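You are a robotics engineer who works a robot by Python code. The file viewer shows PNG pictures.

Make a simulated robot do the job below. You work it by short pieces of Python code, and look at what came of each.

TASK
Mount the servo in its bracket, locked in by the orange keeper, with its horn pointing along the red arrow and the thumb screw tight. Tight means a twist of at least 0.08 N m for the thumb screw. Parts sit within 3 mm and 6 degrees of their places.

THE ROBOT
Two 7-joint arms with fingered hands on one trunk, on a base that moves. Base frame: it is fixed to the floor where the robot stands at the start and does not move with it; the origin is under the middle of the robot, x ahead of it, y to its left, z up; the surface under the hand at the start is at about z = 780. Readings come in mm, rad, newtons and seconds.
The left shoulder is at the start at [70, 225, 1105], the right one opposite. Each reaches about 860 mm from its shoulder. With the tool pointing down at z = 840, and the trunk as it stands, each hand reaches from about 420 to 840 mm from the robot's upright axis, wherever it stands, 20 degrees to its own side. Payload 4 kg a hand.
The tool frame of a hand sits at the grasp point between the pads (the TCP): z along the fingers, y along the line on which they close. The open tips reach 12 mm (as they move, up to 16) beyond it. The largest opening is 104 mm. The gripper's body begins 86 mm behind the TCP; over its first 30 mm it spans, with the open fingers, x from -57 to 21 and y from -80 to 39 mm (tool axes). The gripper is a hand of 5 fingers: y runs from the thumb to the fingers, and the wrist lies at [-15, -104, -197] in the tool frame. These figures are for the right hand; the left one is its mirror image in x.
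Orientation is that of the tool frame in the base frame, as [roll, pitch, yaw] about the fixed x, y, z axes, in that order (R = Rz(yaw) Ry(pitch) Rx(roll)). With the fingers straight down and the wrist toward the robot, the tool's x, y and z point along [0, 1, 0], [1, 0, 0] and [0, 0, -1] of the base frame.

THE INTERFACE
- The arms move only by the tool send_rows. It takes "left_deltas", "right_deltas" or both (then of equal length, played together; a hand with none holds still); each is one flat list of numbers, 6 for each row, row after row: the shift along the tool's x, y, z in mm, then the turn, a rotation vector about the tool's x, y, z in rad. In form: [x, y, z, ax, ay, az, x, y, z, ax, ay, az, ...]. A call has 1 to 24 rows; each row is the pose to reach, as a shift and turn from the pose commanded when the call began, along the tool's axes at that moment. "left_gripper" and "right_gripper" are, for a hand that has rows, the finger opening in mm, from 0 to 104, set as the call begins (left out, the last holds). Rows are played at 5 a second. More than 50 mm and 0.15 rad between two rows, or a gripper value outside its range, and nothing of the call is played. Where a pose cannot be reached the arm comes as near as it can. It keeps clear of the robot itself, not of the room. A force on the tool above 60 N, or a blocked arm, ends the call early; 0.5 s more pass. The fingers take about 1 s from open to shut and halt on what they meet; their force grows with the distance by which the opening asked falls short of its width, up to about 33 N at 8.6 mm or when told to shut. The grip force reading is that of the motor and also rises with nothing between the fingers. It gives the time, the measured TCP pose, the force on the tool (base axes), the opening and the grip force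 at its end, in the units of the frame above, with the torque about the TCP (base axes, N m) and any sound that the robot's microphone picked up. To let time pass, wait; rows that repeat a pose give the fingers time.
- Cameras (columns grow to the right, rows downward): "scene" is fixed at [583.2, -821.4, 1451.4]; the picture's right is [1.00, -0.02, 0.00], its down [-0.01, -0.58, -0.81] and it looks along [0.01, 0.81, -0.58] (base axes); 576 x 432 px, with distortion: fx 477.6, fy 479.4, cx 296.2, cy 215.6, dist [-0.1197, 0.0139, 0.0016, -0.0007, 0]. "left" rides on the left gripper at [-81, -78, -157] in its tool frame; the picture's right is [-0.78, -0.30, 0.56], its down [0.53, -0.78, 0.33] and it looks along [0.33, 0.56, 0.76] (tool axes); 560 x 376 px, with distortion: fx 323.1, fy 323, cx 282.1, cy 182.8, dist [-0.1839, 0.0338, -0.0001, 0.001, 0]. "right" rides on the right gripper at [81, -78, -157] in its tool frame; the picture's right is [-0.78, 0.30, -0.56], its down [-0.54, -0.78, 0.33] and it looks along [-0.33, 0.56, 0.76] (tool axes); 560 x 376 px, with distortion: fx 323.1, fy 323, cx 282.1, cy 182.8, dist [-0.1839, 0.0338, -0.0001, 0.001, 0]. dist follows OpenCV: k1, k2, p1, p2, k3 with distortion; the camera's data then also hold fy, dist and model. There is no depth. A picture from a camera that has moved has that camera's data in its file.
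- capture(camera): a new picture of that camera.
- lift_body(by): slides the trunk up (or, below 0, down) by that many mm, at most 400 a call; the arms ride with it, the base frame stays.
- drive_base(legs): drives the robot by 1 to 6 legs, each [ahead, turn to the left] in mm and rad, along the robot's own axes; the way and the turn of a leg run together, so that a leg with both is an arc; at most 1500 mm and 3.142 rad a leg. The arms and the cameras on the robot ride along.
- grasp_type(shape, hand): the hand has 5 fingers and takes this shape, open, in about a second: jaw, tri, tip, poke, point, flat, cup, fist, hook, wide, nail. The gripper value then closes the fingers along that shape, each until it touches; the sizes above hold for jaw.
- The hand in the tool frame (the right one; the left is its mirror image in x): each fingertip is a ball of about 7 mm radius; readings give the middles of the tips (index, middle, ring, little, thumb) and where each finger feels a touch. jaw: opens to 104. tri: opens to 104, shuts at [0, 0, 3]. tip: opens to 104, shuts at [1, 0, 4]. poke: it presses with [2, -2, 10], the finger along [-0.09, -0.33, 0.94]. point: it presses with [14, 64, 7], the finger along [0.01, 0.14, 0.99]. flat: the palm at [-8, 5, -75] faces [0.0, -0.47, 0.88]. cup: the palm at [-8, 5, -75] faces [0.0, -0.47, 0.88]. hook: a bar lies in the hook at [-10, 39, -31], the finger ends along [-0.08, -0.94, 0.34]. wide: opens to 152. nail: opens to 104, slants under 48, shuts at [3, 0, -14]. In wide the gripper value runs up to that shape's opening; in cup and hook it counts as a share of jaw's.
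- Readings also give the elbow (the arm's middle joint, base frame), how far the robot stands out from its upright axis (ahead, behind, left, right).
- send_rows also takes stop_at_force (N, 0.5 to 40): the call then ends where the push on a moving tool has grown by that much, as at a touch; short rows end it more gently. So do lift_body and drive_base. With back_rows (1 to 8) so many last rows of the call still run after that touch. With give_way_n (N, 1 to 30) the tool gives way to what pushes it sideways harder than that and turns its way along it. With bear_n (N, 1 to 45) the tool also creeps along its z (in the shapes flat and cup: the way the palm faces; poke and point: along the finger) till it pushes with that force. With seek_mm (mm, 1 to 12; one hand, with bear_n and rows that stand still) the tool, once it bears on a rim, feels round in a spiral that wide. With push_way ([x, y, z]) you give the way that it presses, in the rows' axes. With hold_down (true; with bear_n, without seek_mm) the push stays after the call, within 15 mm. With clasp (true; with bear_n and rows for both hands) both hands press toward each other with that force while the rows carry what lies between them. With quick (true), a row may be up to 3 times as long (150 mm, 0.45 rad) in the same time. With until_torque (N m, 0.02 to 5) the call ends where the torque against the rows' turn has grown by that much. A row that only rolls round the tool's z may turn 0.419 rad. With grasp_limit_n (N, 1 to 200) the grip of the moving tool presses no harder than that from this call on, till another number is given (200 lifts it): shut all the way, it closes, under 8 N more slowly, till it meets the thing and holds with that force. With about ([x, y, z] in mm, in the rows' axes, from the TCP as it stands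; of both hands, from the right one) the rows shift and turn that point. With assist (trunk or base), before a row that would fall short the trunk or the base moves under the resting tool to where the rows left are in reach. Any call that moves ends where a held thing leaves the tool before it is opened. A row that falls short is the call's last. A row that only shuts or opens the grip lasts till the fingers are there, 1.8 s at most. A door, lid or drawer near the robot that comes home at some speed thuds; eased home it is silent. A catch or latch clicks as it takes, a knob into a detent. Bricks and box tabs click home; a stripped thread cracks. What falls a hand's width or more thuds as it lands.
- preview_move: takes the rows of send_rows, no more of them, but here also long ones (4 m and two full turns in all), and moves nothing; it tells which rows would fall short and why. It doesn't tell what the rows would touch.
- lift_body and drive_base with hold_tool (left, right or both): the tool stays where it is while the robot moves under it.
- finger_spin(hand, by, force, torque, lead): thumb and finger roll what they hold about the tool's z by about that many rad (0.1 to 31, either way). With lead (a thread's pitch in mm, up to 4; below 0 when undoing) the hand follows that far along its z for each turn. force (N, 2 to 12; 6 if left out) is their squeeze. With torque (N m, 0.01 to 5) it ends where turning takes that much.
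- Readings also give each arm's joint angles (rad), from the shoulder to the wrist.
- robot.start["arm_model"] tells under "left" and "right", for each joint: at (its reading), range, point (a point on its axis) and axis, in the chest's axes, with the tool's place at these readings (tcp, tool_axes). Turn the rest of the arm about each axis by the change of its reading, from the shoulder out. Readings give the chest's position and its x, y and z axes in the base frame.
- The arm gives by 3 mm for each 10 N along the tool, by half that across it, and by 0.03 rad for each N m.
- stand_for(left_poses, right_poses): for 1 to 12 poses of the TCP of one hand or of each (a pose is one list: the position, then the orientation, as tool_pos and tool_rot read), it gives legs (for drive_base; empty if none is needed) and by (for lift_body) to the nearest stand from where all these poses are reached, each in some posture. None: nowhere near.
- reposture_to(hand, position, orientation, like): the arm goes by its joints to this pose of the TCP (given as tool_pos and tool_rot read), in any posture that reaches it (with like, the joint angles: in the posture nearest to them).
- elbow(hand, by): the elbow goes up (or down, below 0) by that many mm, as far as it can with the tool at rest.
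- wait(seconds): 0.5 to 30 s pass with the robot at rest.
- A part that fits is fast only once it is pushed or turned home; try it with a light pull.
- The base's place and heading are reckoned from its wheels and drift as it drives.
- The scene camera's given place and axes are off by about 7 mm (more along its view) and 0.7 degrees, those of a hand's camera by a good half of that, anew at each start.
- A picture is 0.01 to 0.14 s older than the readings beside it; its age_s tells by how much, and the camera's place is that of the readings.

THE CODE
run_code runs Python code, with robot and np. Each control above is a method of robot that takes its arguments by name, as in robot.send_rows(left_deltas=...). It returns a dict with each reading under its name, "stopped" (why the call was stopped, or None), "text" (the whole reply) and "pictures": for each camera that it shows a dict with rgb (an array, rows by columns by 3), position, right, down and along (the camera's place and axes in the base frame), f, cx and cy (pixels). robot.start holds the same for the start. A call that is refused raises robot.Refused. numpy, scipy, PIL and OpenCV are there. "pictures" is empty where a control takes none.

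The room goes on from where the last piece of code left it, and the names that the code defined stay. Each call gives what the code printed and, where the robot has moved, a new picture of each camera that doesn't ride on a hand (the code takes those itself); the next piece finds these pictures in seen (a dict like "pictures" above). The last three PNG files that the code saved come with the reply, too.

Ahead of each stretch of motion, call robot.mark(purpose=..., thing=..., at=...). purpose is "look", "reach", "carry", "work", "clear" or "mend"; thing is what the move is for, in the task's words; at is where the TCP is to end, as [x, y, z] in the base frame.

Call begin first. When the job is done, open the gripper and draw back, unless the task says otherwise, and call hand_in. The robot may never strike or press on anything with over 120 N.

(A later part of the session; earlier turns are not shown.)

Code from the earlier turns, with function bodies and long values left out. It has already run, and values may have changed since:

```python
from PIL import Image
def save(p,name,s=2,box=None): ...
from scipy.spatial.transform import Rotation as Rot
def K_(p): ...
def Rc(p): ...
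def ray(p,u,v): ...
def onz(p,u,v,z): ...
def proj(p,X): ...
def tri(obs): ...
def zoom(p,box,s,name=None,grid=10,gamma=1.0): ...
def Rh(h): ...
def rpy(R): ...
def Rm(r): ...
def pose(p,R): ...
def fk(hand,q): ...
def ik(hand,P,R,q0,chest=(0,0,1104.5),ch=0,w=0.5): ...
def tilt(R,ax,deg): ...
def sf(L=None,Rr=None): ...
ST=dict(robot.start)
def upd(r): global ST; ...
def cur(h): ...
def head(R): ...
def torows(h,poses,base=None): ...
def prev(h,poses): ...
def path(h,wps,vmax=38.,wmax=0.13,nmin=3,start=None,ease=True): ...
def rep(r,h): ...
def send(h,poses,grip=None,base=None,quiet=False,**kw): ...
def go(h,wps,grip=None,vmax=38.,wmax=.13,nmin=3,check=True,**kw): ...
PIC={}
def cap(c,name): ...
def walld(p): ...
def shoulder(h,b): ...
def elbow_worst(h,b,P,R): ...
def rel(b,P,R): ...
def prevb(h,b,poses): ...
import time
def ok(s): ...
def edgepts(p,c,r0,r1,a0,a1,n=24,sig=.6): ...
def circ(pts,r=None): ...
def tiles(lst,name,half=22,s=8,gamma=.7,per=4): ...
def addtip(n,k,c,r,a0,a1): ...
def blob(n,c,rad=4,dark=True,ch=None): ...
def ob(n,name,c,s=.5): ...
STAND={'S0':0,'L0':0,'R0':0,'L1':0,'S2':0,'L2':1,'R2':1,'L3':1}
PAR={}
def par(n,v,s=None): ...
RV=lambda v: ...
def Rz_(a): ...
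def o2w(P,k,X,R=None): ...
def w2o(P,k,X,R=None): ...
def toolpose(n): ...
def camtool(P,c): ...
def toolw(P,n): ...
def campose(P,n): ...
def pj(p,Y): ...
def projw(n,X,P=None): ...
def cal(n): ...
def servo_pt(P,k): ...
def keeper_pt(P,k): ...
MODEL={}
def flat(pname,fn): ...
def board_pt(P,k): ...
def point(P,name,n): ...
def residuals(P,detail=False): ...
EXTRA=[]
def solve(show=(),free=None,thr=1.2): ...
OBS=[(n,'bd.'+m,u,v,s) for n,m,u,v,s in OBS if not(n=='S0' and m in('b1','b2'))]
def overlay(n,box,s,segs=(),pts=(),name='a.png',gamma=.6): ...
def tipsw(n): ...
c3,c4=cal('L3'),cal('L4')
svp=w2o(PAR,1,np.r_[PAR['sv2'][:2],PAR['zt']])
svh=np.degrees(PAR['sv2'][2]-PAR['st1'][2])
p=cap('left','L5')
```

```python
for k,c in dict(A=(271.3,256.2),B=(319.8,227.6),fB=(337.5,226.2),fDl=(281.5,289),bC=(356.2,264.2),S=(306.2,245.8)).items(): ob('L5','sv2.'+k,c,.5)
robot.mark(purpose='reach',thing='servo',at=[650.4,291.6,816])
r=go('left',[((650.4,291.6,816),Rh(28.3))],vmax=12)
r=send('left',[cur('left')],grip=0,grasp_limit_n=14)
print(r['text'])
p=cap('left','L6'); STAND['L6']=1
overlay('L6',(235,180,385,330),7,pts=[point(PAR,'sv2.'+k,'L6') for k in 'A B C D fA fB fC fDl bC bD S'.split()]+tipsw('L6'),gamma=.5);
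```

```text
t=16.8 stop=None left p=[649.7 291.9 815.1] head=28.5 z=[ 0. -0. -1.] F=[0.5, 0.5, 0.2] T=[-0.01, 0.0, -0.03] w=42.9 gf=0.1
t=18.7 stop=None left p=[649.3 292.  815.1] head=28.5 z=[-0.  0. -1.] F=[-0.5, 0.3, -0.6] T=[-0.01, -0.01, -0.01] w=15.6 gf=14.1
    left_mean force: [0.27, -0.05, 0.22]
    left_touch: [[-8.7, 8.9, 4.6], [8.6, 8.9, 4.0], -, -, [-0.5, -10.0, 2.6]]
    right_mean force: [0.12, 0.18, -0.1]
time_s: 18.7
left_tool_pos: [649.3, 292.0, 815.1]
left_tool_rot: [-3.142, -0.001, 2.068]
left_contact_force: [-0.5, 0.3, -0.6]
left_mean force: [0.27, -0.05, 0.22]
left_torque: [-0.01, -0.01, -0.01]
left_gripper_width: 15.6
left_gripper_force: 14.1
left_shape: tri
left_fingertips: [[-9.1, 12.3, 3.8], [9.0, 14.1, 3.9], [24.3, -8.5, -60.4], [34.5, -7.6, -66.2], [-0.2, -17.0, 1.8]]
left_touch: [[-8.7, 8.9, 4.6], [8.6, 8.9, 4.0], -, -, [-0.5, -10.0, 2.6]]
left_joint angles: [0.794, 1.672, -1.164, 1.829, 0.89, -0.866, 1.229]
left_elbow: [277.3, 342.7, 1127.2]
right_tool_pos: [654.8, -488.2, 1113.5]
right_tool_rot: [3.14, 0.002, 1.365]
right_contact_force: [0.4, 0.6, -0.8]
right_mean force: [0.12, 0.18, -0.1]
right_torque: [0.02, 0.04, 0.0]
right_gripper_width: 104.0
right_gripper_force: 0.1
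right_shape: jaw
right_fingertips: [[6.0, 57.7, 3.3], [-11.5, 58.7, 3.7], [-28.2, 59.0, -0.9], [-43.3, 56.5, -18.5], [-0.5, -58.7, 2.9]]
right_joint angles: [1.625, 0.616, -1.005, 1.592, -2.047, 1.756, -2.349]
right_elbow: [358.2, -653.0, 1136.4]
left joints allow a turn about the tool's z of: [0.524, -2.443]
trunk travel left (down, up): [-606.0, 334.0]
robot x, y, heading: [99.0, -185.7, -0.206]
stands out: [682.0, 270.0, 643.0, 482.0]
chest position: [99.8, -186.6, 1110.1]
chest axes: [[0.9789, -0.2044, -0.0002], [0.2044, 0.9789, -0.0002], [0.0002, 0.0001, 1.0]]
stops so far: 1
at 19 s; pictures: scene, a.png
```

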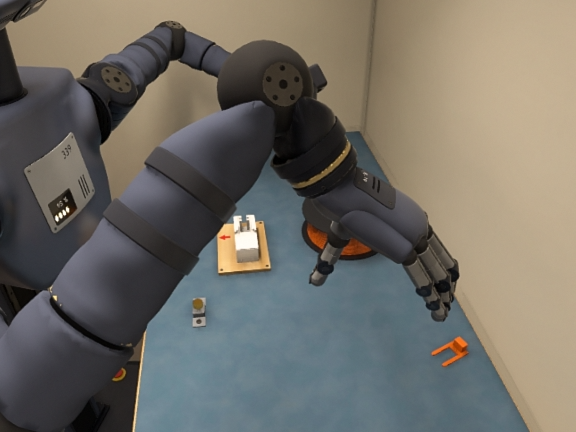

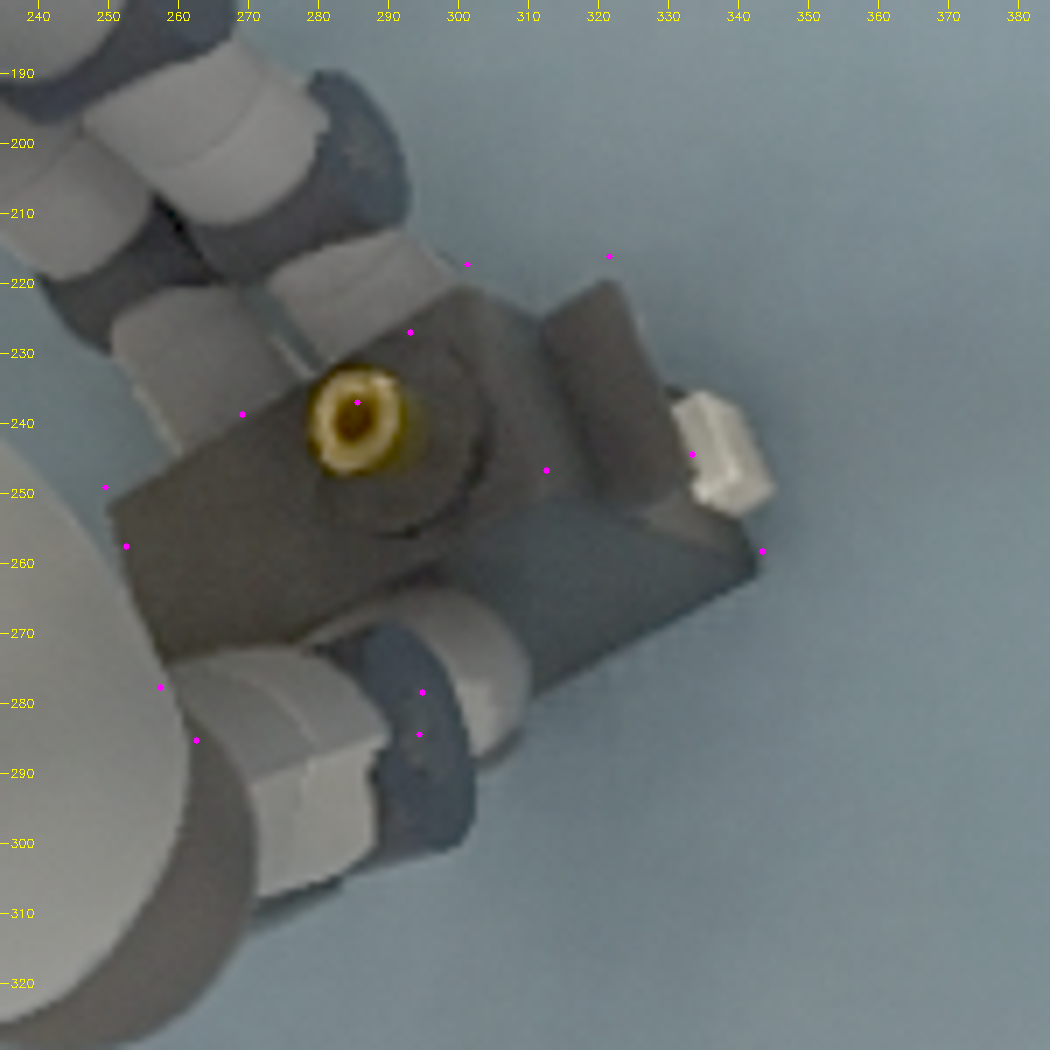

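```python
cS,cR=cal('S0'),cal('R0')
def bdl(X): return Rz_(-PAR['bd'][2])@(np.array(X)-[PAR['bd'][0],PAR['bd'][1],PAR['zt'][0]])
def bdw(X): return Rz_(PAR['bd'][2])@np.array(X,float)+[PAR['bd'][0],PAR['bd'][1],PAR['zt'][0]]
for a,b in [((236,249.8),(34,342.7)),((257.7,247.7),(48,305.3))]:
    X,e=tri([(cS,*a),(cR,*b)]); print(bdl(X),e)
zb=X[2]
for n,(u,v,z) in dict(endL=(232.8,215.5,zb+7),endR=(254,214.3,zb+7),railL=(234.3,231,zb+7),pk_near=(244.5,231.4,zb),arrow=(219,237.2,790),arrow2=(229.7,236.5,790),slotL=(241.2,215.2,zb+7),slotR=(245.7,214.7,zb+7)).items(): print(n,bdl(onz(cS,u,v,z)))
PK=w2o(PAR,1,bdw([8,17,0])); print(PK)
mid=[((650,292,850),Rh(28)),((610,240,890),Rh(-30)),((505,135,905),Rh(-110))]
print(prev('left',mid+[((PK[0],PK[1],885),Rh(188)),((PK[0],PK[1],835),Rh(188))]))
print(prev('left',[((650,292,850),Rh(28)),((610,240,890),Rh(80)),((505,135,905),Rh(140)),((PK[0],PK[1],885),Rh(188)),((PK[0],PK[1],835),Rh(188))]))
```

```text
[-13.75 -57.56  43.94] [array([-0.3, -0. ]), array([ 0.3, -0.5])]
[ 31.23 -57.66  44.23] [array([0., 0.]), array([-0. ,  0.1])]
endL [-14.14  52.2   51.23]
endR [32.54 50.06 51.23]
railL [-13.49  -4.28  51.23]
pk_near [ 7.95  0.44 44.23]
arrow [-48.44  31.62  10.45]
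arrow2 [-24.83  30.78  10.45]
slotL [ 4.3  50.69 51.23]
slotR [14.26 51.16 51.23]
[471.95  -6.17 779.55]
left hand would fall short: row 4 (row 4: joint 4 at its end (1 is at the shoulder); short by 106.0 mm and 3.718 rad; another posture of the arm reaches the last pose; with assist the robot looks for a place from which the rows are in reach)
left fingertips at the last pose, as now bent (base frame): [[459.0, -1.0, 830.0], [461.0, -18.0, 830.0], [485.0, -30.0, 894.0], [486.0, -41.0, 900.0], [489.0, -5.0, 831.0]]
left hand would fall short: row 3, 4, 5 (row 3: joint 2, 7 at its end (1 is at the shoulder); short by 16.0 mm and 0.105 rad; another posture of the arm reaches the last pose; with assist the robot looks for a place from which the rows are in reach)
left fingertips at the last pose, as now bent (base frame): [[459.0, -1.0, 830.0], [461.0, -18.0, 830.0], [485.0, -30.0, 894.0], [486.0, -41.0, 900.0], [489.0, -5.0, 831.0]]
at 19 s; pictures: scene
```

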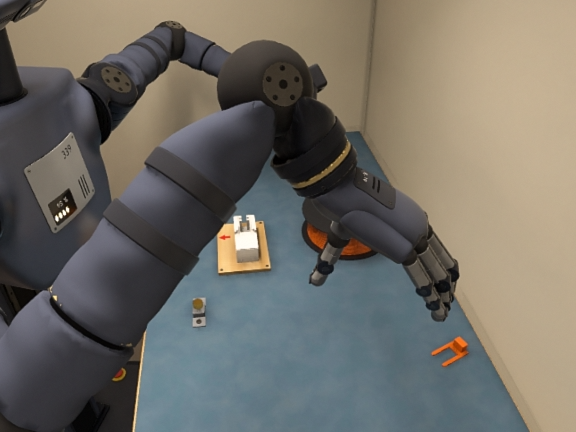

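```python
PK=np.array([472,-5.])
def tryp(name,w):
    t=prev('left',w).split('\n')[0]; print(name,t[:140])
end=[((PK[0],PK[1],890),Rh(188)),((PK[0],PK[1],835),Rh(188))]
for z in (890,930):
  for m1,m2 in [((610,240),(505,135)),((610,200),(540,60)),((600,170),(500,20)),((560,150),(480,10)),((620,230),(560,120))]:
    tryp(f'- {z} {m1} {m2}',[((650,292,850),Rh(28)),((*m1,z),Rh(-40)),((*m2,z),Rh(-110))]+end)
for m1,m2 in [((560,150),(480,10)),((600,280),(450,150)),((580,100),(520,-30))]:
    tryp(f'+ {m1} {m2}',[((650,292,850),Rh(28)),((*m1,900),Rh(80)),((*m2,900),Rh(140))]+end)
# own model: follow the minus way
q=np.array(ST['left_joint angles']); ch=np.array(ST['chest position'])
for P_,h in [((650,292,850),28),((630,260,880),-5),((600,200,900),-40),((560,130,900),-75),((520,60,900),-110),((490,20,895),-140),((472,-5,890),-172),((472,-5,835),-172)]:
    q,e=ik('left',P_,Rh(h),q,ch,-0.206); print(h,q,round(e,1),(Rz_(-.206)@fk('left',q)[2][3]+ch).round())
```

```text
- 890 (610, 240) (505, 135) left hand would fall short: row 4 (row 4: joint 4 at its end (1 is at the shoulder); short by 104.0 mm and 3.7 rad; another posture of the a
- 890 (610, 200) (540, 60) left hand would fall short: row 4 (row 4: joint 4 at its end (1 is at the shoulder); short by 69.0 mm and 3.718 rad; another posture of the 
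- 890 (600, 170) (500, 20) left hand would fall short: row 4 (row 4: joint 4 at its end (1 is at the shoulder); short by 31.0 mm and 4.102 rad; another posture of the 
- 890 (560, 150) (480, 10) left hand would fall short: row 4 (row 4: joint 4 at its end (1 is at the shoulder); short by 15.0 mm and 4.259 rad; another posture of the 
- 890 (620, 230) (560, 120) left hand would fall short: row 4, 5 (row 4: joint 4 at its end (1 is at the shoulder); short by 103.0 mm and 3.438 rad; another posture of 
- 930 (610, 240) (505, 135) left hand would fall short: row 4 (row 4: joint 4 at its end (1 is at the shoulder); short by 108.0 mm and 3.718 rad; another posture of the
- 930 (610, 200) (540, 60) left hand would fall short: row 4 (row 4: joint 4 at its end (1 is at the shoulder); short by 75.0 mm and 3.718 rad; another posture of the 
- 930 (600, 170) (500, 20) left hand would fall short: row 4 (row 4: joint 4 at its end (1 is at the shoulder); short by 44.0 mm and 4.102 rad; another posture of the 
- 930 (560, 150) (480, 10) left hand would fall short: row 4 (row 4: joint 4 at its end (1 is at the shoulder); short by 36.0 mm and 4.259 rad; another posture of the 
- 930 (620, 230) (560, 120) left hand would fall short: row 4, 5 (row 4: joint 4 at its end (1 is at the shoulder); short by 107.0 mm and 3.438 rad; another posture of 
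+ (560, 150) (480, 10) left hand would fall short: row 3, 4, 5 (row 3: joint 2, 7 at its end (1 is at the shoulder); short by 86.0 mm and 0.559 rad; another postur
+ (600, 280) (450, 150) left hand would fall short: row 3, 4, 5 (row 3: joint 2, 7 at its end (1 is at the shoulder); short by 30.0 mm and 0.157 rad; another postur
+ (580, 100) (520, -30) left hand would fall short: row 3, 4, 5 (row 3: joint 2, 7 at its end (1 is at the shoulder); short by 84.0 mm and 0.611 rad; another postur
28 [ 0.83  1.71 -1.11  1.85  0.98 -0.92  1.15] 0.0 [ 267.  345. 1136.]
-5 [ 0.92  1.83 -1.16  1.87  1.47 -0.68  0.29] 0.0 [ 234.  346. 1157.]
-40 [ 1.08  1.81 -1.23  1.89  1.97 -0.83 -0.55] 0.0 [ 231.  348. 1145.]
-75 [ 1.13  1.71 -1.22  1.93  2.15 -1.09 -1.04] 0.0 [ 259.  346. 1129.]
-110 [ 1.16  1.52 -1.19  2.    2.16 -1.36 -1.31] 0.0 [ 317.  333. 1103.]
-140 [ 1.2   1.32 -1.2   2.04  2.14 -1.59 -1.52] 0.0 [ 373.  308. 1080.]
-172 [ 1.23  1.1  -1.24  2.06  2.08 -1.82 -1.76] 0.0 [ 429.  266. 1061.]
-172 [ 1.14  1.09 -1.3   2.03  1.96 -1.74 -1.84] 0.0 [ 425.  265. 1044.]
at 19 s; pictures: scene
```

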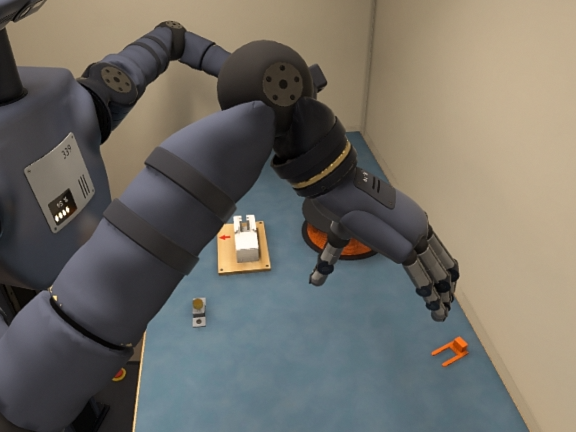

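```python
def torows(h,poses,base=None):
    p0,R0=base or cur(h); out=[]; last=np.zeros(3)
    for p,R in poses:
        v=Rot.from_matrix(R0.T@R).as_rotvec(); a=np.linalg.norm(v)
        if a>1e-6:
            c=[v,v*(a-2*np.pi)/a,v*(a+2*np.pi)/a]; v=min(c,key=lambda x:np.linalg.norm(x-last))
        last=v; out+=list(R0.T@(np.array(p,float)-p0))+list(v)
    return [float(x) for x in out]
w=[((649.5,292,850),Rh(26)),((610,220,895),Rh(-30)),((510,60,900),Rh(-115))]
t=prev('left',w+end); print(t)
assert t.startswith('every')
robot.mark(purpose='carry',thing='servo',at=[472,-5,850])
r=go('left',w,wmax=.135)
print(r['left_elbow'],r['left_joint angles'])
p=cap('left','L7'); STAND['L7']=1; save(p,'a.png')
```

```text
every row is in reach
left fingertips at the last pose, as now bent (base frame): [[459.0, 0.0, 830.0], [461.0, -17.0, 830.0], [485.0, -28.0, 894.0], [486.0, -39.0, 900.0], [489.0, -3.0, 831.0]]
t=23.6 stop=None left p=[511.7  57.9 899.4] head=-114.8 z=[-0.  0. -1.] F=[0.7, -0.2, 0.2] T=[-0.05, -0.01, 0.0] w=14.9 gf=13.7
    left_touch: [[-9.2, 9.0, 4.6], [9.0, 9.2, 4.0], -, -, [0.3, -11.1, 2.7]]
[320.6, 331.9, 1098.9] [1.054, 1.503, -1.079, 2.011, 2.155, -1.407, -1.353]
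at 24 s; pictures: scene, a.png
```

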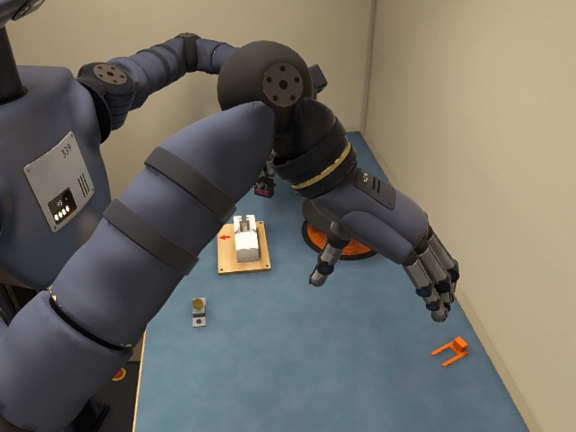

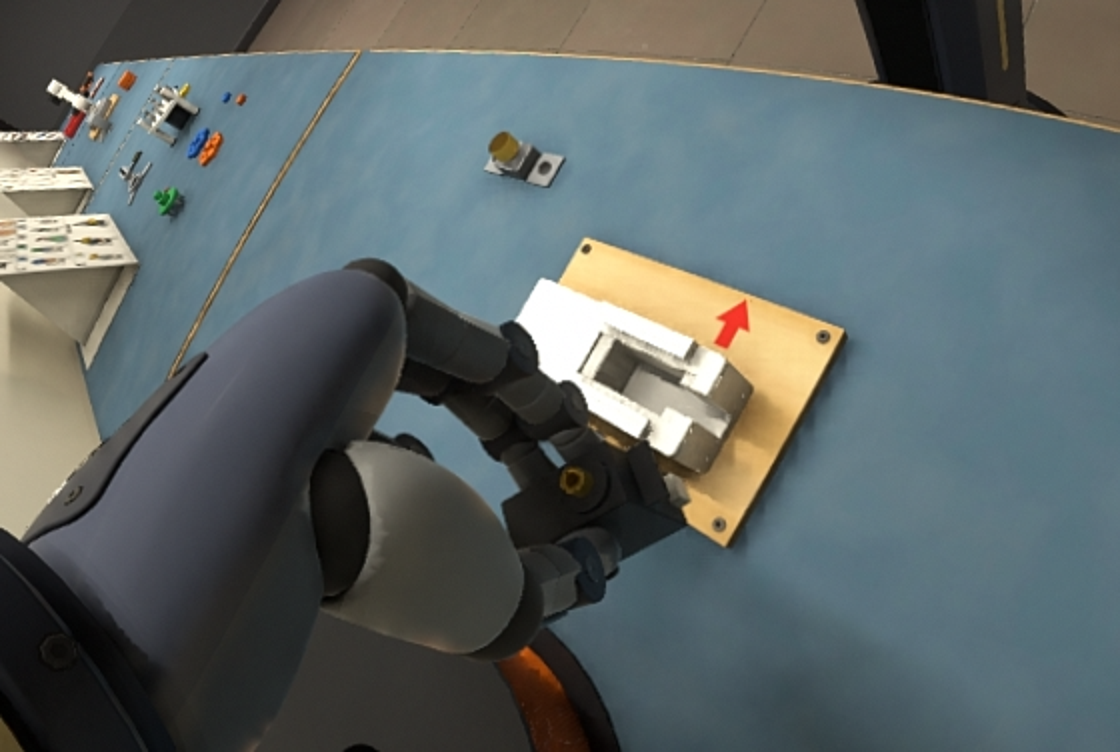

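```python
cap('scene','S7'); STAND['S7']=0
zoom(PIC['L7'],(250,130,390,250),9,'a.png',gamma=1.3)
zoom(PIC['L7'],(240,205,360,300),9,'b.png',gamma=.45)
a=zoom(PIC['L7'],(235,55,290,100),12);b=zoom(PIC['S7'],(240,160,295,205),12,gamma=.6)
Image.fromarray(np.hstack([a,b])).save('c.png')
```

```text
at 24 s; pictures: a.png, b.png, c.png
```

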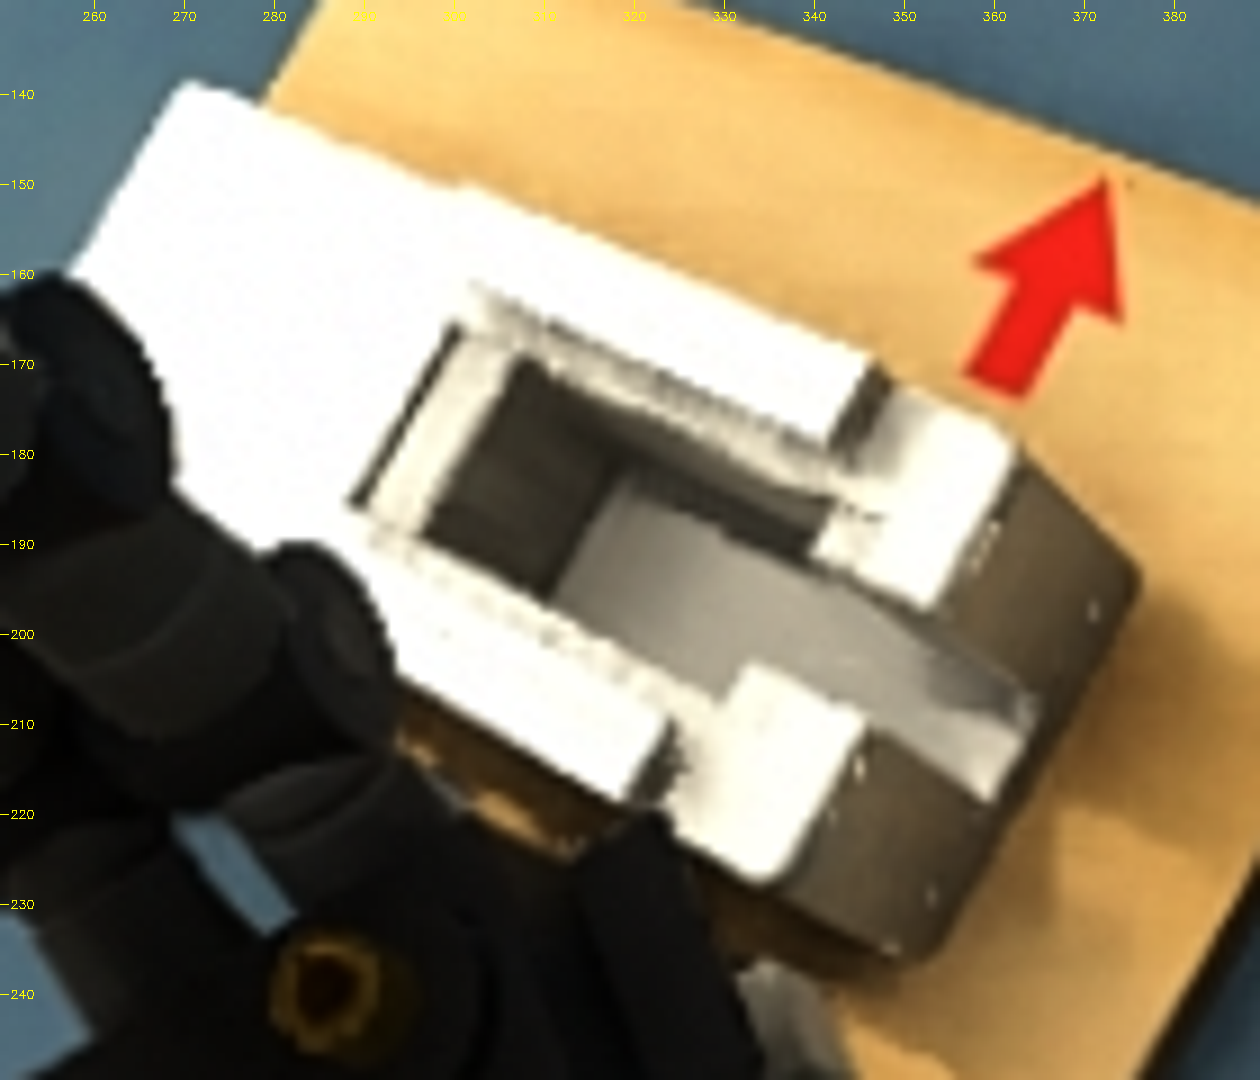

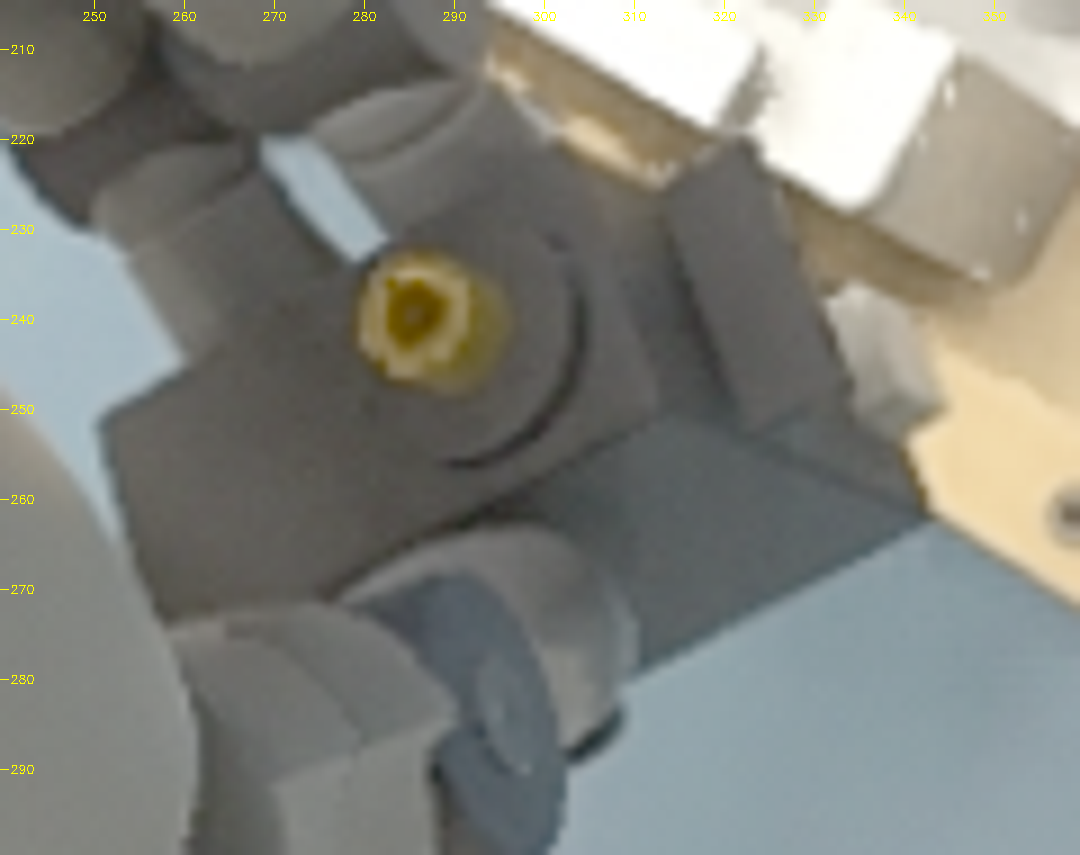

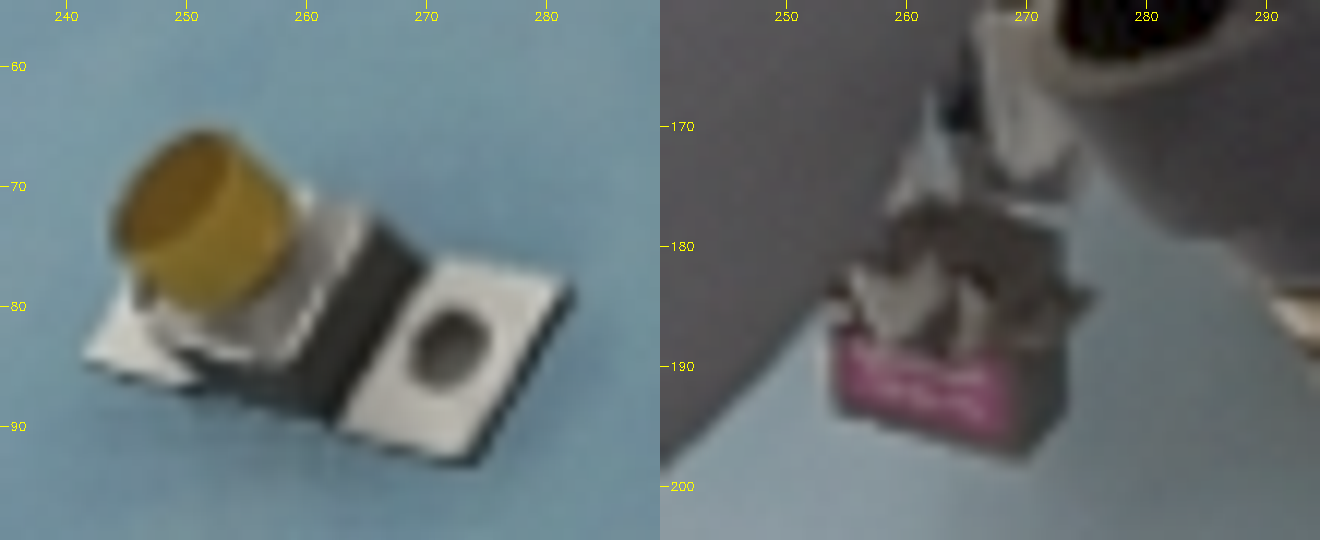

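```python
def brk_pt(P,k):
    xc,hw,hp,y0,y1,sw,yp,pl,pw,rl,ds,hr,ri,r0,r1,zf=P['brd']; hb=P['bdd'][2]
    k,sg=k[:-1],(1 if k[-1]=='+' else -1)
    t={'p0':(hw,y0,hp),'p1':(hw,y1,hp),'b1':(hw,y1,hb),'b0':(hw,y0,hb),'slot':(sw,y1,hp),'slotin':(sw,yp+pl,hp-ds),'rec':(pw,yp-rl,hp),'rec1':(pw,yp+rl,hp),'pk':(pw,yp-pl,hp-ds),'pk1':(pw,yp+pl,hp-ds),'fl':(pw,yp-pl,zf),'ro1':(hw,r1,hr),'ri1':(ri,r1,hr),'ro0':(hw,r0,hr),'ri0':(ri,r0,hr),'c':(0,yp,hp)}[k]
    return np.array([xc+sg*t[0],t[1],t[2]])
MODEL['br']=flat('bd',brk_pt)
par('brd',[8.7,22.5,44,-57.6,55,5,20,20.5,10.3,27.5,2.5,51,13,-5,38,13],[3,2,4,4,6,2,6,2,1.5,2,1.5,4,3,6,6,5])
for k,c in {'p0-':(269.7,138.2),'p1-':(363,178.5),'p1+':(335.3,228.7),'b1-':(376.7,194),'b1+':(352.5,237.7),'slot-':(353,197.3),'slot+':(345.7,209.3),'slotin-':(339.5,191),'slotin+':(332.7,203),'rec-':(299.5,165),'rec+':(288,185.7),'pk-':(307,169),'pk+':(296.5,189),'fl-':(318.5,182.5),'ro1-':(346.3,168.7),'ri1-':(341.3,178.7),'ri1+':(324,209.3),'ro1+':(318.5,218.7),'ro0-':(301,149.5)}.items(): ob('L7','br.'+k,c,.6)
for k,c in {'p0-':(236,249.8),'p0+':(257.7,247.7),'p1-':(232.7,215.3),'p1+':(254,214.3),'slot-':(241.2,215.2),'slot+':(245.7,214.7),'b0-':(236.7,262.5),'ro0-':(234.2,231),'ro0+':(255.7,229)}.items(): ob('S0','br.'+k,c,.6)
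ob('R0','br.p0-',(34,342.7),.7);ob('R0','br.p0+',(48,305.3),.7)
T=[]
for name,c,rad in [('b4',(292.8,124.3),3.6),('b1',(411.3,168.2),5),('b2',(359.3,262.2),5)]:
    x=blob('L7',c,rad); ob('L7','bd.'+name,x,.35); T.append(('L7',x,np.r_[x,rad]))
tiles(T,'b.png',half=10,s=12,per=3)
par('arrowtip',bdw([-48,31,10]));par('arrowtail',bdw([-25,31,10]))
ob('L7','arrowtip',(372.6,148.3));ob('L7','arrowtail',(360,172.7));ob('S0','arrowtip',(218.5,237.2),.7);ob('S0','arrowtail',(229.7,236.5),.7)
EXTRA.append(lambda P:np.array([P['arrowtip'][2]-P['zt'][0]-P['bdd'][2],P['arrowtail'][2]-P['zt'][0]-P['bdd'][2]])/.3)
# servo in the hand: x_servo=-x_tool, y_servo=y_tool, z_servo=-z_tool
R_sh=np.diag([-1,1,-1.])
def inhand(pname,R0,fn):
    def f(P,k,n):
        tp,tR=toolw(P,n); d=P[pname]; return tp+tR@(d[:3]+RV(d[3:])@R0@fn(P,k))
    return f
MODEL['svh']=inhand('svh',R_sh,servo_pt); par('svh',[0,-.5,35.5,0,0,0],[2,1,1.5,.04,.04,.03])
for n,d in {'L6':dict(A=(249.6,251.8),B=(301,220.5),fB=(322,219),bC=(343.3,261.2),S=(285,239.5)),'L7':dict(A=(250,251.5),C=(312.7,250.7),fB=(322.7,219.7),bC=(343.2,262),S=(285.3,239.3))}.items():
    for k,c in d.items(): ob(n,'svh.'+k,c,.6)
par('scr',[405,-205,815]); ob('L7','scr',(249,70.3),.6); ob('S0','scr',(197.2,303.3),.7)
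t0=time.time(); solve(['cam_left','st1','zt','bd','bdd','brd','svd','svh','scr']); print(time.time()-t0)
print(bdl(PAR['arrowtip']),bdl(PAR['arrowtail']))
pc=w2o(PAR,1,point(PAR,'br.c+','L7')); print(pc,np.degrees(PAR['bd'][2]-PAR['st1'][2]))
overlay('L7',(250,130,390,290),7,pts=[point(PAR,m,'L7') for n,m,*_ in OBS if n=='L7'],gamma=.8);
```

```text
cost 66.5 n 418 152
cam_left [0.6964, -2.9282, 4.9863, 0.007, -0.002, -0.0056] +- [0.533, 0.568, 0.716, 0.002, 0.002, 0.002]
st1 [8.9253, 4.6935, 0.0049] +- [0.968, 1.527, 0.002]
zt [780.2948] +- [1.037]
bd [474.074, -18.2262, 0.1437] +- [0.835, 0.91, 0.003]
bdd [92.8319, 149.8036, 9.6606] +- [0.377, 0.483, 0.969]
svd [39.0114, 18.8131, 40.157, 28.7272, 53.9164, 10.194, 48.213] +- [0.255, 0.189, 0.501, 0.529, 0.333, 0.211, 0.597]
brd [8.6758, 22.7344, 45.7694, -57.803, 57.8928, 5.6082, 21.8579, 20.4616, 10.2165, 27.7163, 3.3917, 53.7685, 14.0372, -6.9948, 44.8783, 16.509] +- [0.221, 0.187, 0.988, 0.521, 0.37, 0.24, 0.96, 0.356, 0.309, 0.984, 1.273, 1.138, 0.345, 0.764, 0.586, 2.713]
svh [0.3523, -1.1385, 35.6443, 0.0078, -0.0008, 0.0111] +- [0.559, 0.515, 1.017, 0.009, 0.009, 0.008]
scr [408.3873, -209.6309, 807.2858] +- [1.375, 1.769, 1.392]
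[('R0', 'kp.FR', [-0.0, -1.6]), ('L7', 'br.fl-', [1.5, -2.9]), ('L0', 'tip0', [-0.0, 1.3]), ('L0', 'tip4', [0.5, -2.3]), ('L2', 'tip1', [-0.4, -2.0]), ('R0', 'tip4', [-2.1, -2.5]), ('L4', 'tip4', [-1.2, 0.1])]
18.819435119628906
[-50.82  31.67   9.69] [-24.63  32.35   9.64]
[471.51  -1.86 826.06] 7.951991074923445
at 24 s; pictures: b.png, a.png
```

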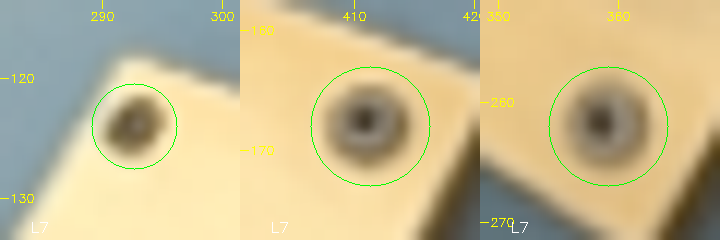

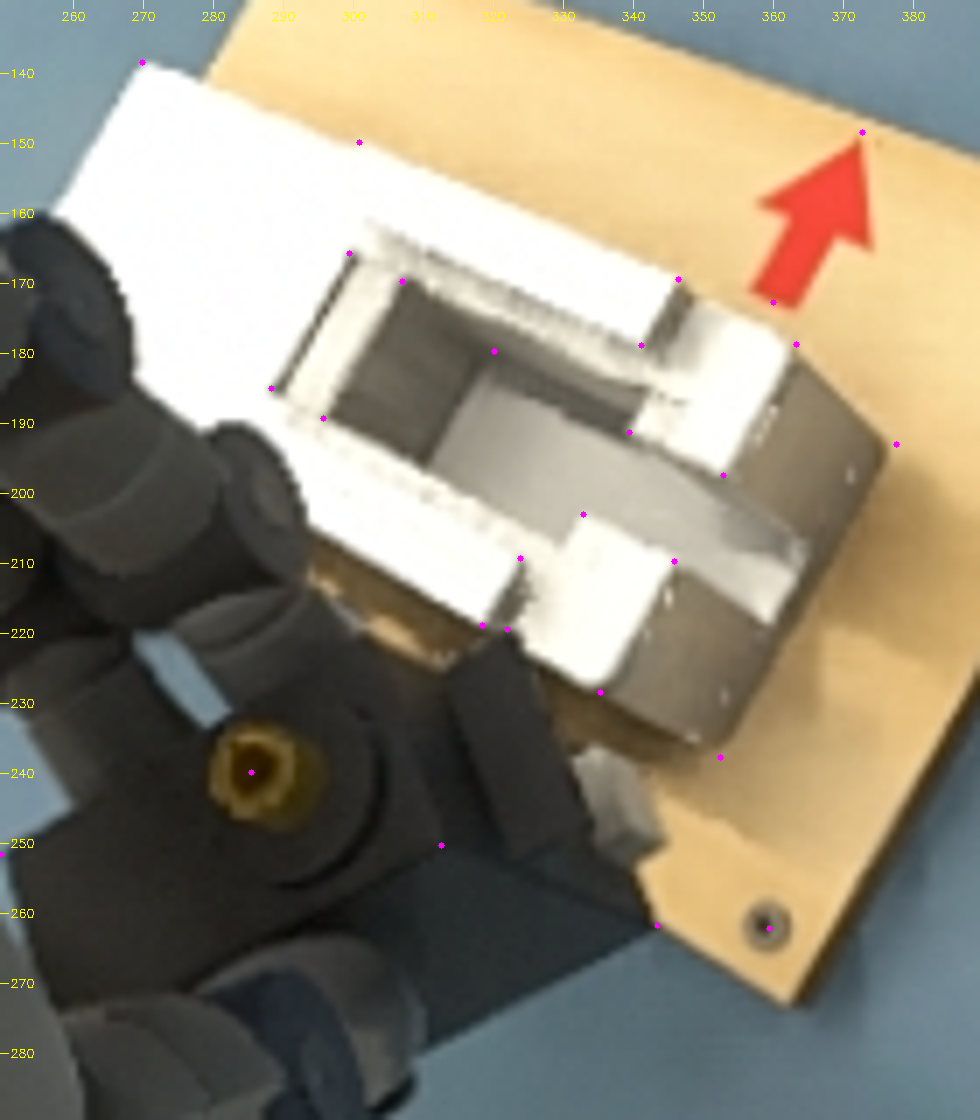

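```python
def tool_for_servo(zb,dx=0,dy=0,k=1):
    c=point(PAR,'br.c+','L7').copy()+Rz_(PAR['bd'][2])@[dx,dy,0]; c[2]=zb; Rs=Rz_(PAR['bd'][2]+np.pi/2)
    d=PAR['svh']; Rt=Rs@(RV(d[3:])@R_sh).T; return w2o(PAR,k,c-Rt@d[:3],Rt)
P1,R1=tool_for_servo(846); print(P1,head(R1),R1[:,2])
robot.mark(purpose='carry',thing='servo',at=[float(x) for x in tool_for_servo(808)[0]])
r=go('left',[(P1,R1)])
print(r['left_elbow'],r['left_joint angles'])
p=cap('left','L8'); STAND['L8']=1; cap('scene','S8');STAND['S8']=0
BK_=[a+s for a in 'p0 p1 b1 slot slotin rec rec1 pk ro1 ri1 ro0 ri0'.split() for s in '+-']
overlay('L8',(240,190,420,340),7,pts=[point(PAR,'br.'+k,'L8') for k in BK_]+[point(PAR,'svh.'+k,'L8') for k in 'A B C fB bC S'.split()],gamma=.8);
save(p,'b.png'); zoom(PIC['S8'],(205,170,285,270),9,'c.png',gamma=.7);
```

```text
[470.6   -1.61 881.65] -171.4140463971151 [-0.01 -0.   -1.  ]
t=26.1 stop=None left p=[468.8  -0.4 881.6] head=-171.8 z=[-0.01 -0.   -1.  ] F=[1.1, 0.2, -0.3] T=[-0.03, 0.04, 0.0] w=14.3 gf=13.9
    left_touch: [[-9.2, 7.6, 4.1], [9.1, 8.0, 3.3], -, -, [-0.7, -10.2, 2.2]]
[422.3, 269.6, 1050.8] [1.155, 1.108, -1.183, 2.061, 2.059, -1.836, -1.763]
at 26 s; pictures: scene, a.png, b.png, c.png
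```

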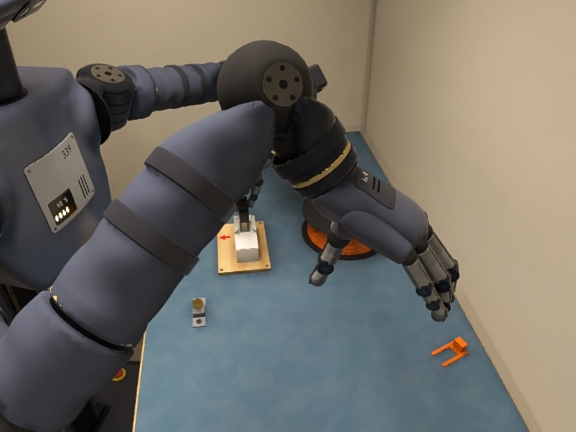

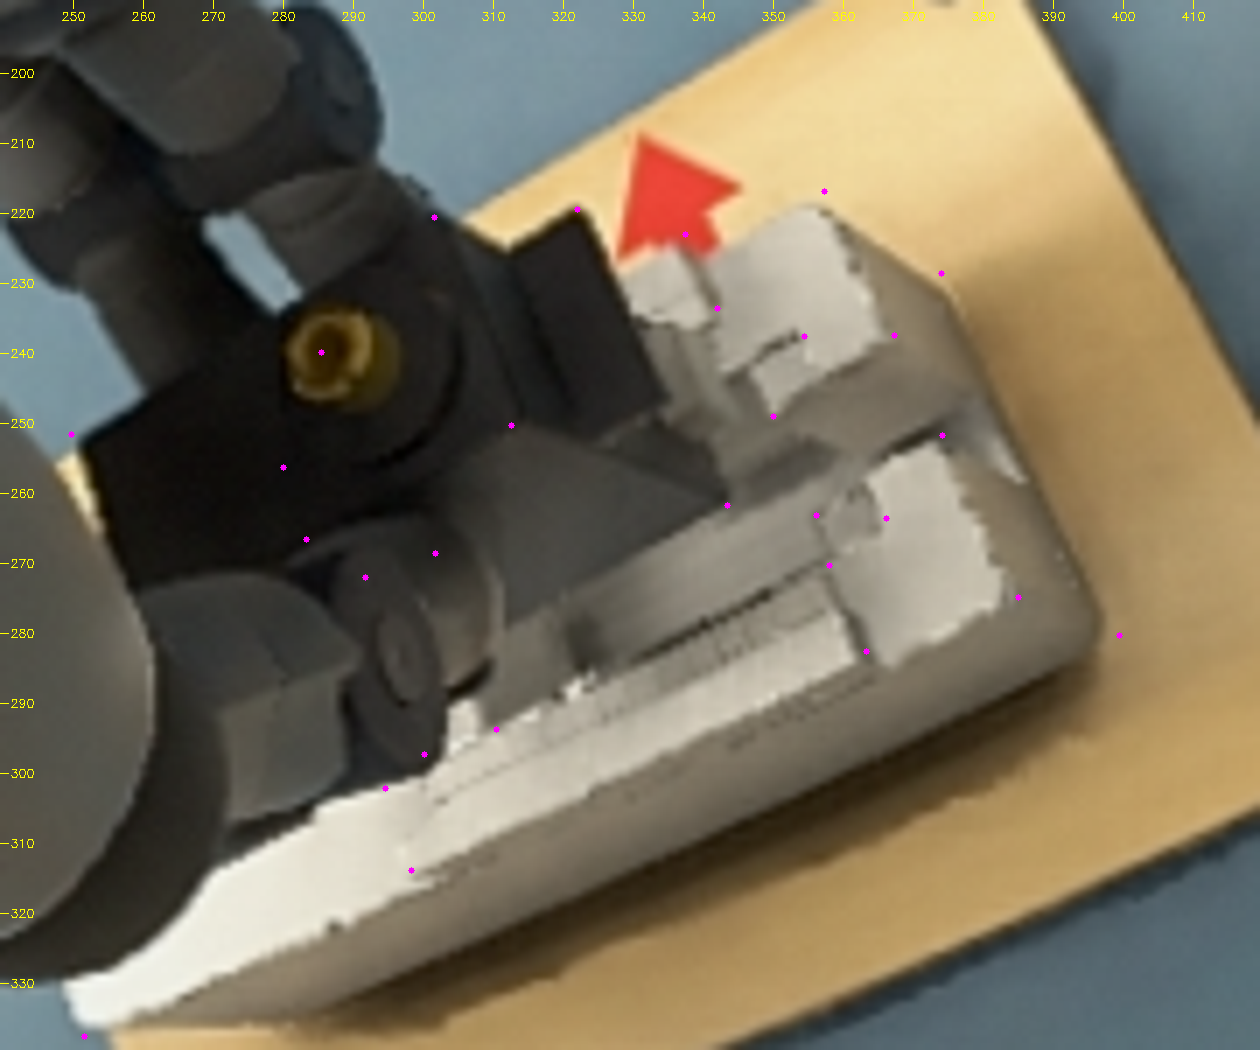

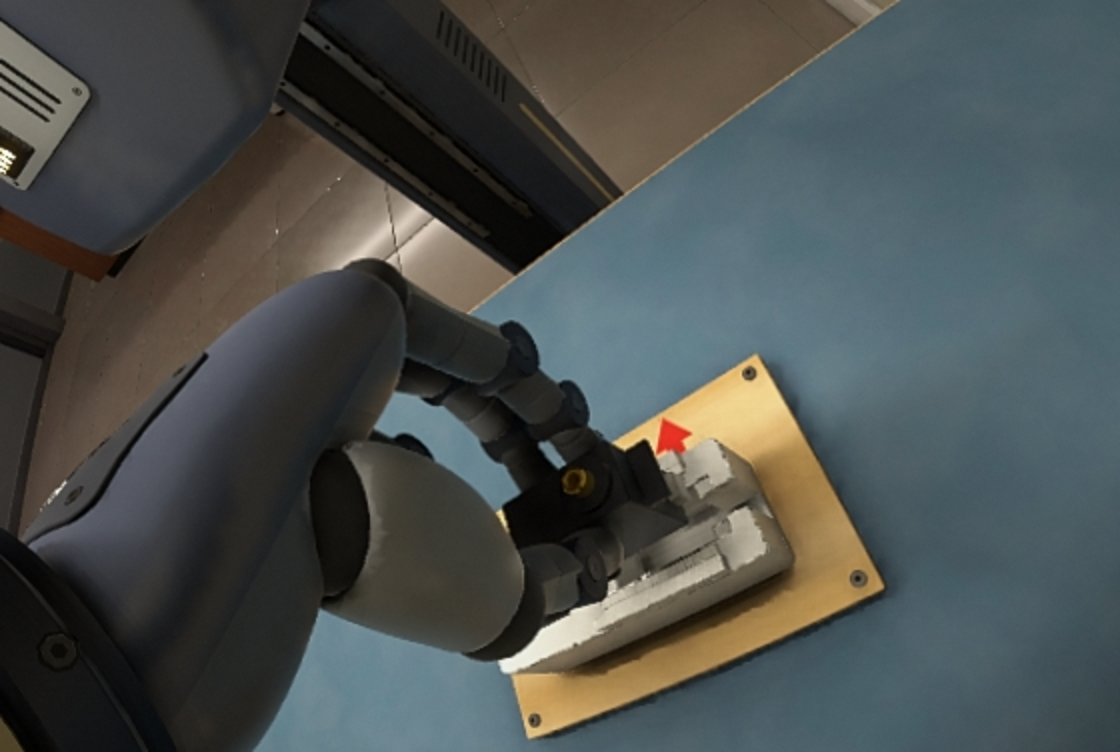

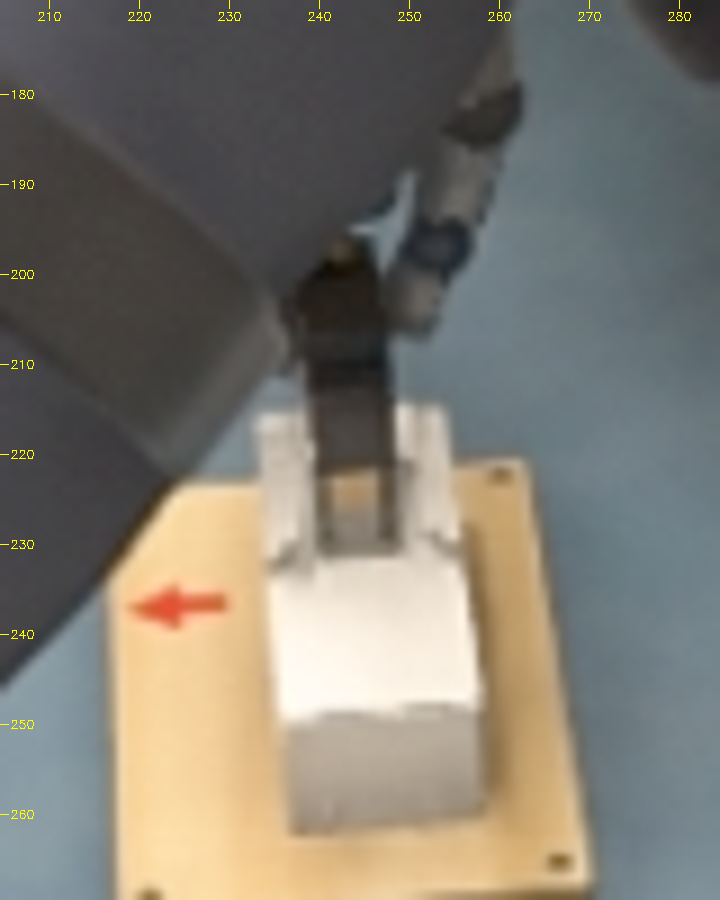

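```python
for k,c in {'slot-':(365.8,238.3),'slot+':(373.2,252.3),'slotin-':(349.5,249),'slotin+':(356,263),'rec1-':(353.5,237),'ro1+':(362,283.5),'ri1+':(356.5,271),'ri1-':(340,235.5)}.items(): ob('L8','br.'+k,c,.7)
T=[]
for name,c,rad in [('b1',(374.5,186.5),4.6),('b2',(429,289),5.5),('b3',(267,360),4.6)]:
    x=blob('L8',c,rad); ob('L8','bd.'+name,x,.35); T.append(('L8',x,np.r_[x,rad]))
tiles(T,'b.png',half=10,s=12,per=3)
ob('L8','arrowtip',(330.8,208.2))
for k,c in dict(A=(250.3,252.3),fB=(322.3,219),fC=(335,246.3),bC=(343.5,261.2),S=(286.2,240.2)).items(): ob('L8','svh.'+k,c,.6)
f0=MODEL['svh']
MODEL['svh']=lambda P,k,n:f0(P,k,{'S8':'L8','S7':'L7'}.get(n,n))
for k,c in dict(bA=(239.2,222),bD=(248.2,221.3),S=(242.6,197.3)).items(): ob('S8','svh.'+k,c,.6)
for k,c in dict(bA=(269.8,198.2),bB=(253.7,194)).items(): ob('S7','svh.'+k,c,.6)
OBS=[o for o in OBS if not(o[1]=='br.fl-' or (o[0]=='L7' and o[1][:5] in('br.p1','br.b1','br.p0')))]
solve(['cam_left','st1','zt','bd','bdd','brd','svd','svh','e_L8'])
pc=w2o(PAR,1,point(PAR,'br.c+','L7')); print(pc,np.degrees(PAR['bd'][2]-PAR['st1'][2]))
for k in ['bA','bB','bC','bD']: print(k,bdl(point(PAR,'svh.'+k,'L8'))-bdl(point(PAR,'br.c+','L8')))
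print(tool_for_servo(846)[0],head(tool_for_servo(846)[1]),toolw(PAR,'L8')[0],w2o(PAR,1,toolw(PAR,'L8')[0]),cur('left')[0])
```

```text
cost 68.0 n 456 158
cam_left [0.9403, -3.1158, 4.8788, 0.0066, -0.0028, -0.0058] +- [0.52, 0.518, 0.613, 0.002, 0.002, 0.002]
st1 [9.1428, 4.8214, 0.0051] +- [0.921, 1.415, 0.002]
zt [780.4041] +- [0.982]
bd [474.2789, -18.2772, 0.1444] +- [0.727, 0.841, 0.003]
bdd [92.8443, 149.877, 9.4739] +- [0.316, 0.405, 0.832]
svd [38.9531, 18.8163, 39.9806, 28.4381, 54.0555, 10.1, 47.7603] +- [0.239, 0.18, 0.475, 0.508, 0.309, 0.202, 0.564]
brd [8.5606, 22.9125, 45.3942, -57.7736, 57.7004, 5.6159, 21.9786, 20.5621, 10.6216, 27.9243, 3.1376, 52.7741, 13.9579, -7.461, 44.1686, 13.0] +- [0.195, 0.217, 0.924, 0.592, 0.358, 0.176, 0.432, 0.303, 0.261, 0.405, 0.604, 0.963, 0.263, 0.728, 0.387, 5.0]
svh [-0.0111, -1.2982, 35.1959, 0.0062, 0.0002, 0.0024] +- [0.414, 0.398, 0.798, 0.008, 0.008, 0.007]
e_L8 [-0.0404, 0.2384, -0.0427, 0.0, 0.0001, 0.0] +- [0.339, 0.333, 0.354, 0.001, 0.001, 0.001]
[('R0', 'kp.FR', [-0.0, -1.7]), ('S8', 'svh.S', [-0.8, -1.9]), ('L0', 'tip0', [-0.1, 1.4]), ('L0', 'tip4', [0.2, -2.2]), ('L2', 'tip1', [-0.5, -1.8]), ('R0', 'tip4', [-2.2, -2.4]), ('L4', 'tip0', [-1.2, 0.3]), ('L4', 'tip4', [-1.5, 0.3])]
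[471.39  -2.03 825.8 ] 7.982055253043343
bA [-10.37 -18.15  20.64]
bB [-10.45  20.81  20.6 ]
bC [ 8.36 20.85 20.54]
bD [  8.45 -18.11  20.58]
[470.33  -2.2  881.2 ] -171.88144072830107 [477.43   5.77 881.6 ] [469.24  -0.95 881.6 ] [468.8  -0.4 881.6]
at 26 s; pictures: b.png
```

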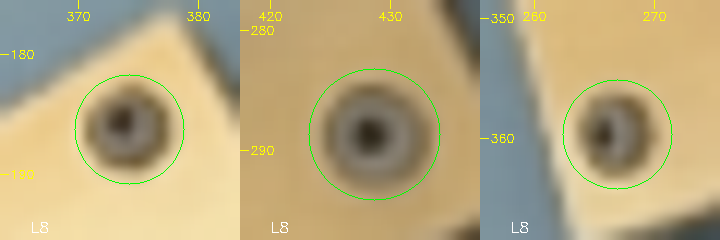

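```python
def best(n):
    tp,tR=toolw(PAR,n); return w2o(PAR,STAND[n],tp,tR)
b=best('L8')
ps=[tool_for_servo(z) for z in (842,837,832,828,824,820,816,812.5,810.5)]
robot.mark(purpose='carry',thing='servo',at=[float(x) for x in ps[-1][0]])
r=send('left',ps,base=b,stop_at_force=4)
p=cap('left','L9'); STAND['L9']=1; cap('scene','S9');STAND['S9']=0
overlay('L9',(240,190,420,340),7,pts=[point(PAR,'br.'+k,'L9') for k in BK_]+[point(PAR,'svh.'+k,'L9') for k in 'A B C fB bC S'.split()],gamma=.6);
zoom(PIC['S9'],(205,170,285,270),9,'c.png',gamma=.7);
```

```text
t=28.2 stop=stopped in row 8 (left hand): the force on the tool changed by as much as was asked; the commanded pose now lies on the row's line, as far along as the tool got left p=[470.5  -1.4 858.1] head=-171.8 z=[-0.01 -0.   -1.  ] F=[0.1, -0.3, 0.4] T=[-0.04, 0.01, 0.01] w=14.8 gf=14.5
    left_touch: [[-8.0, 9.1, 3.9], [7.5, 7.7, 3.2], -, -, [0.0, -11.3, 2.5]]
at 28 s; pictures: scene, a.png, c.png
```

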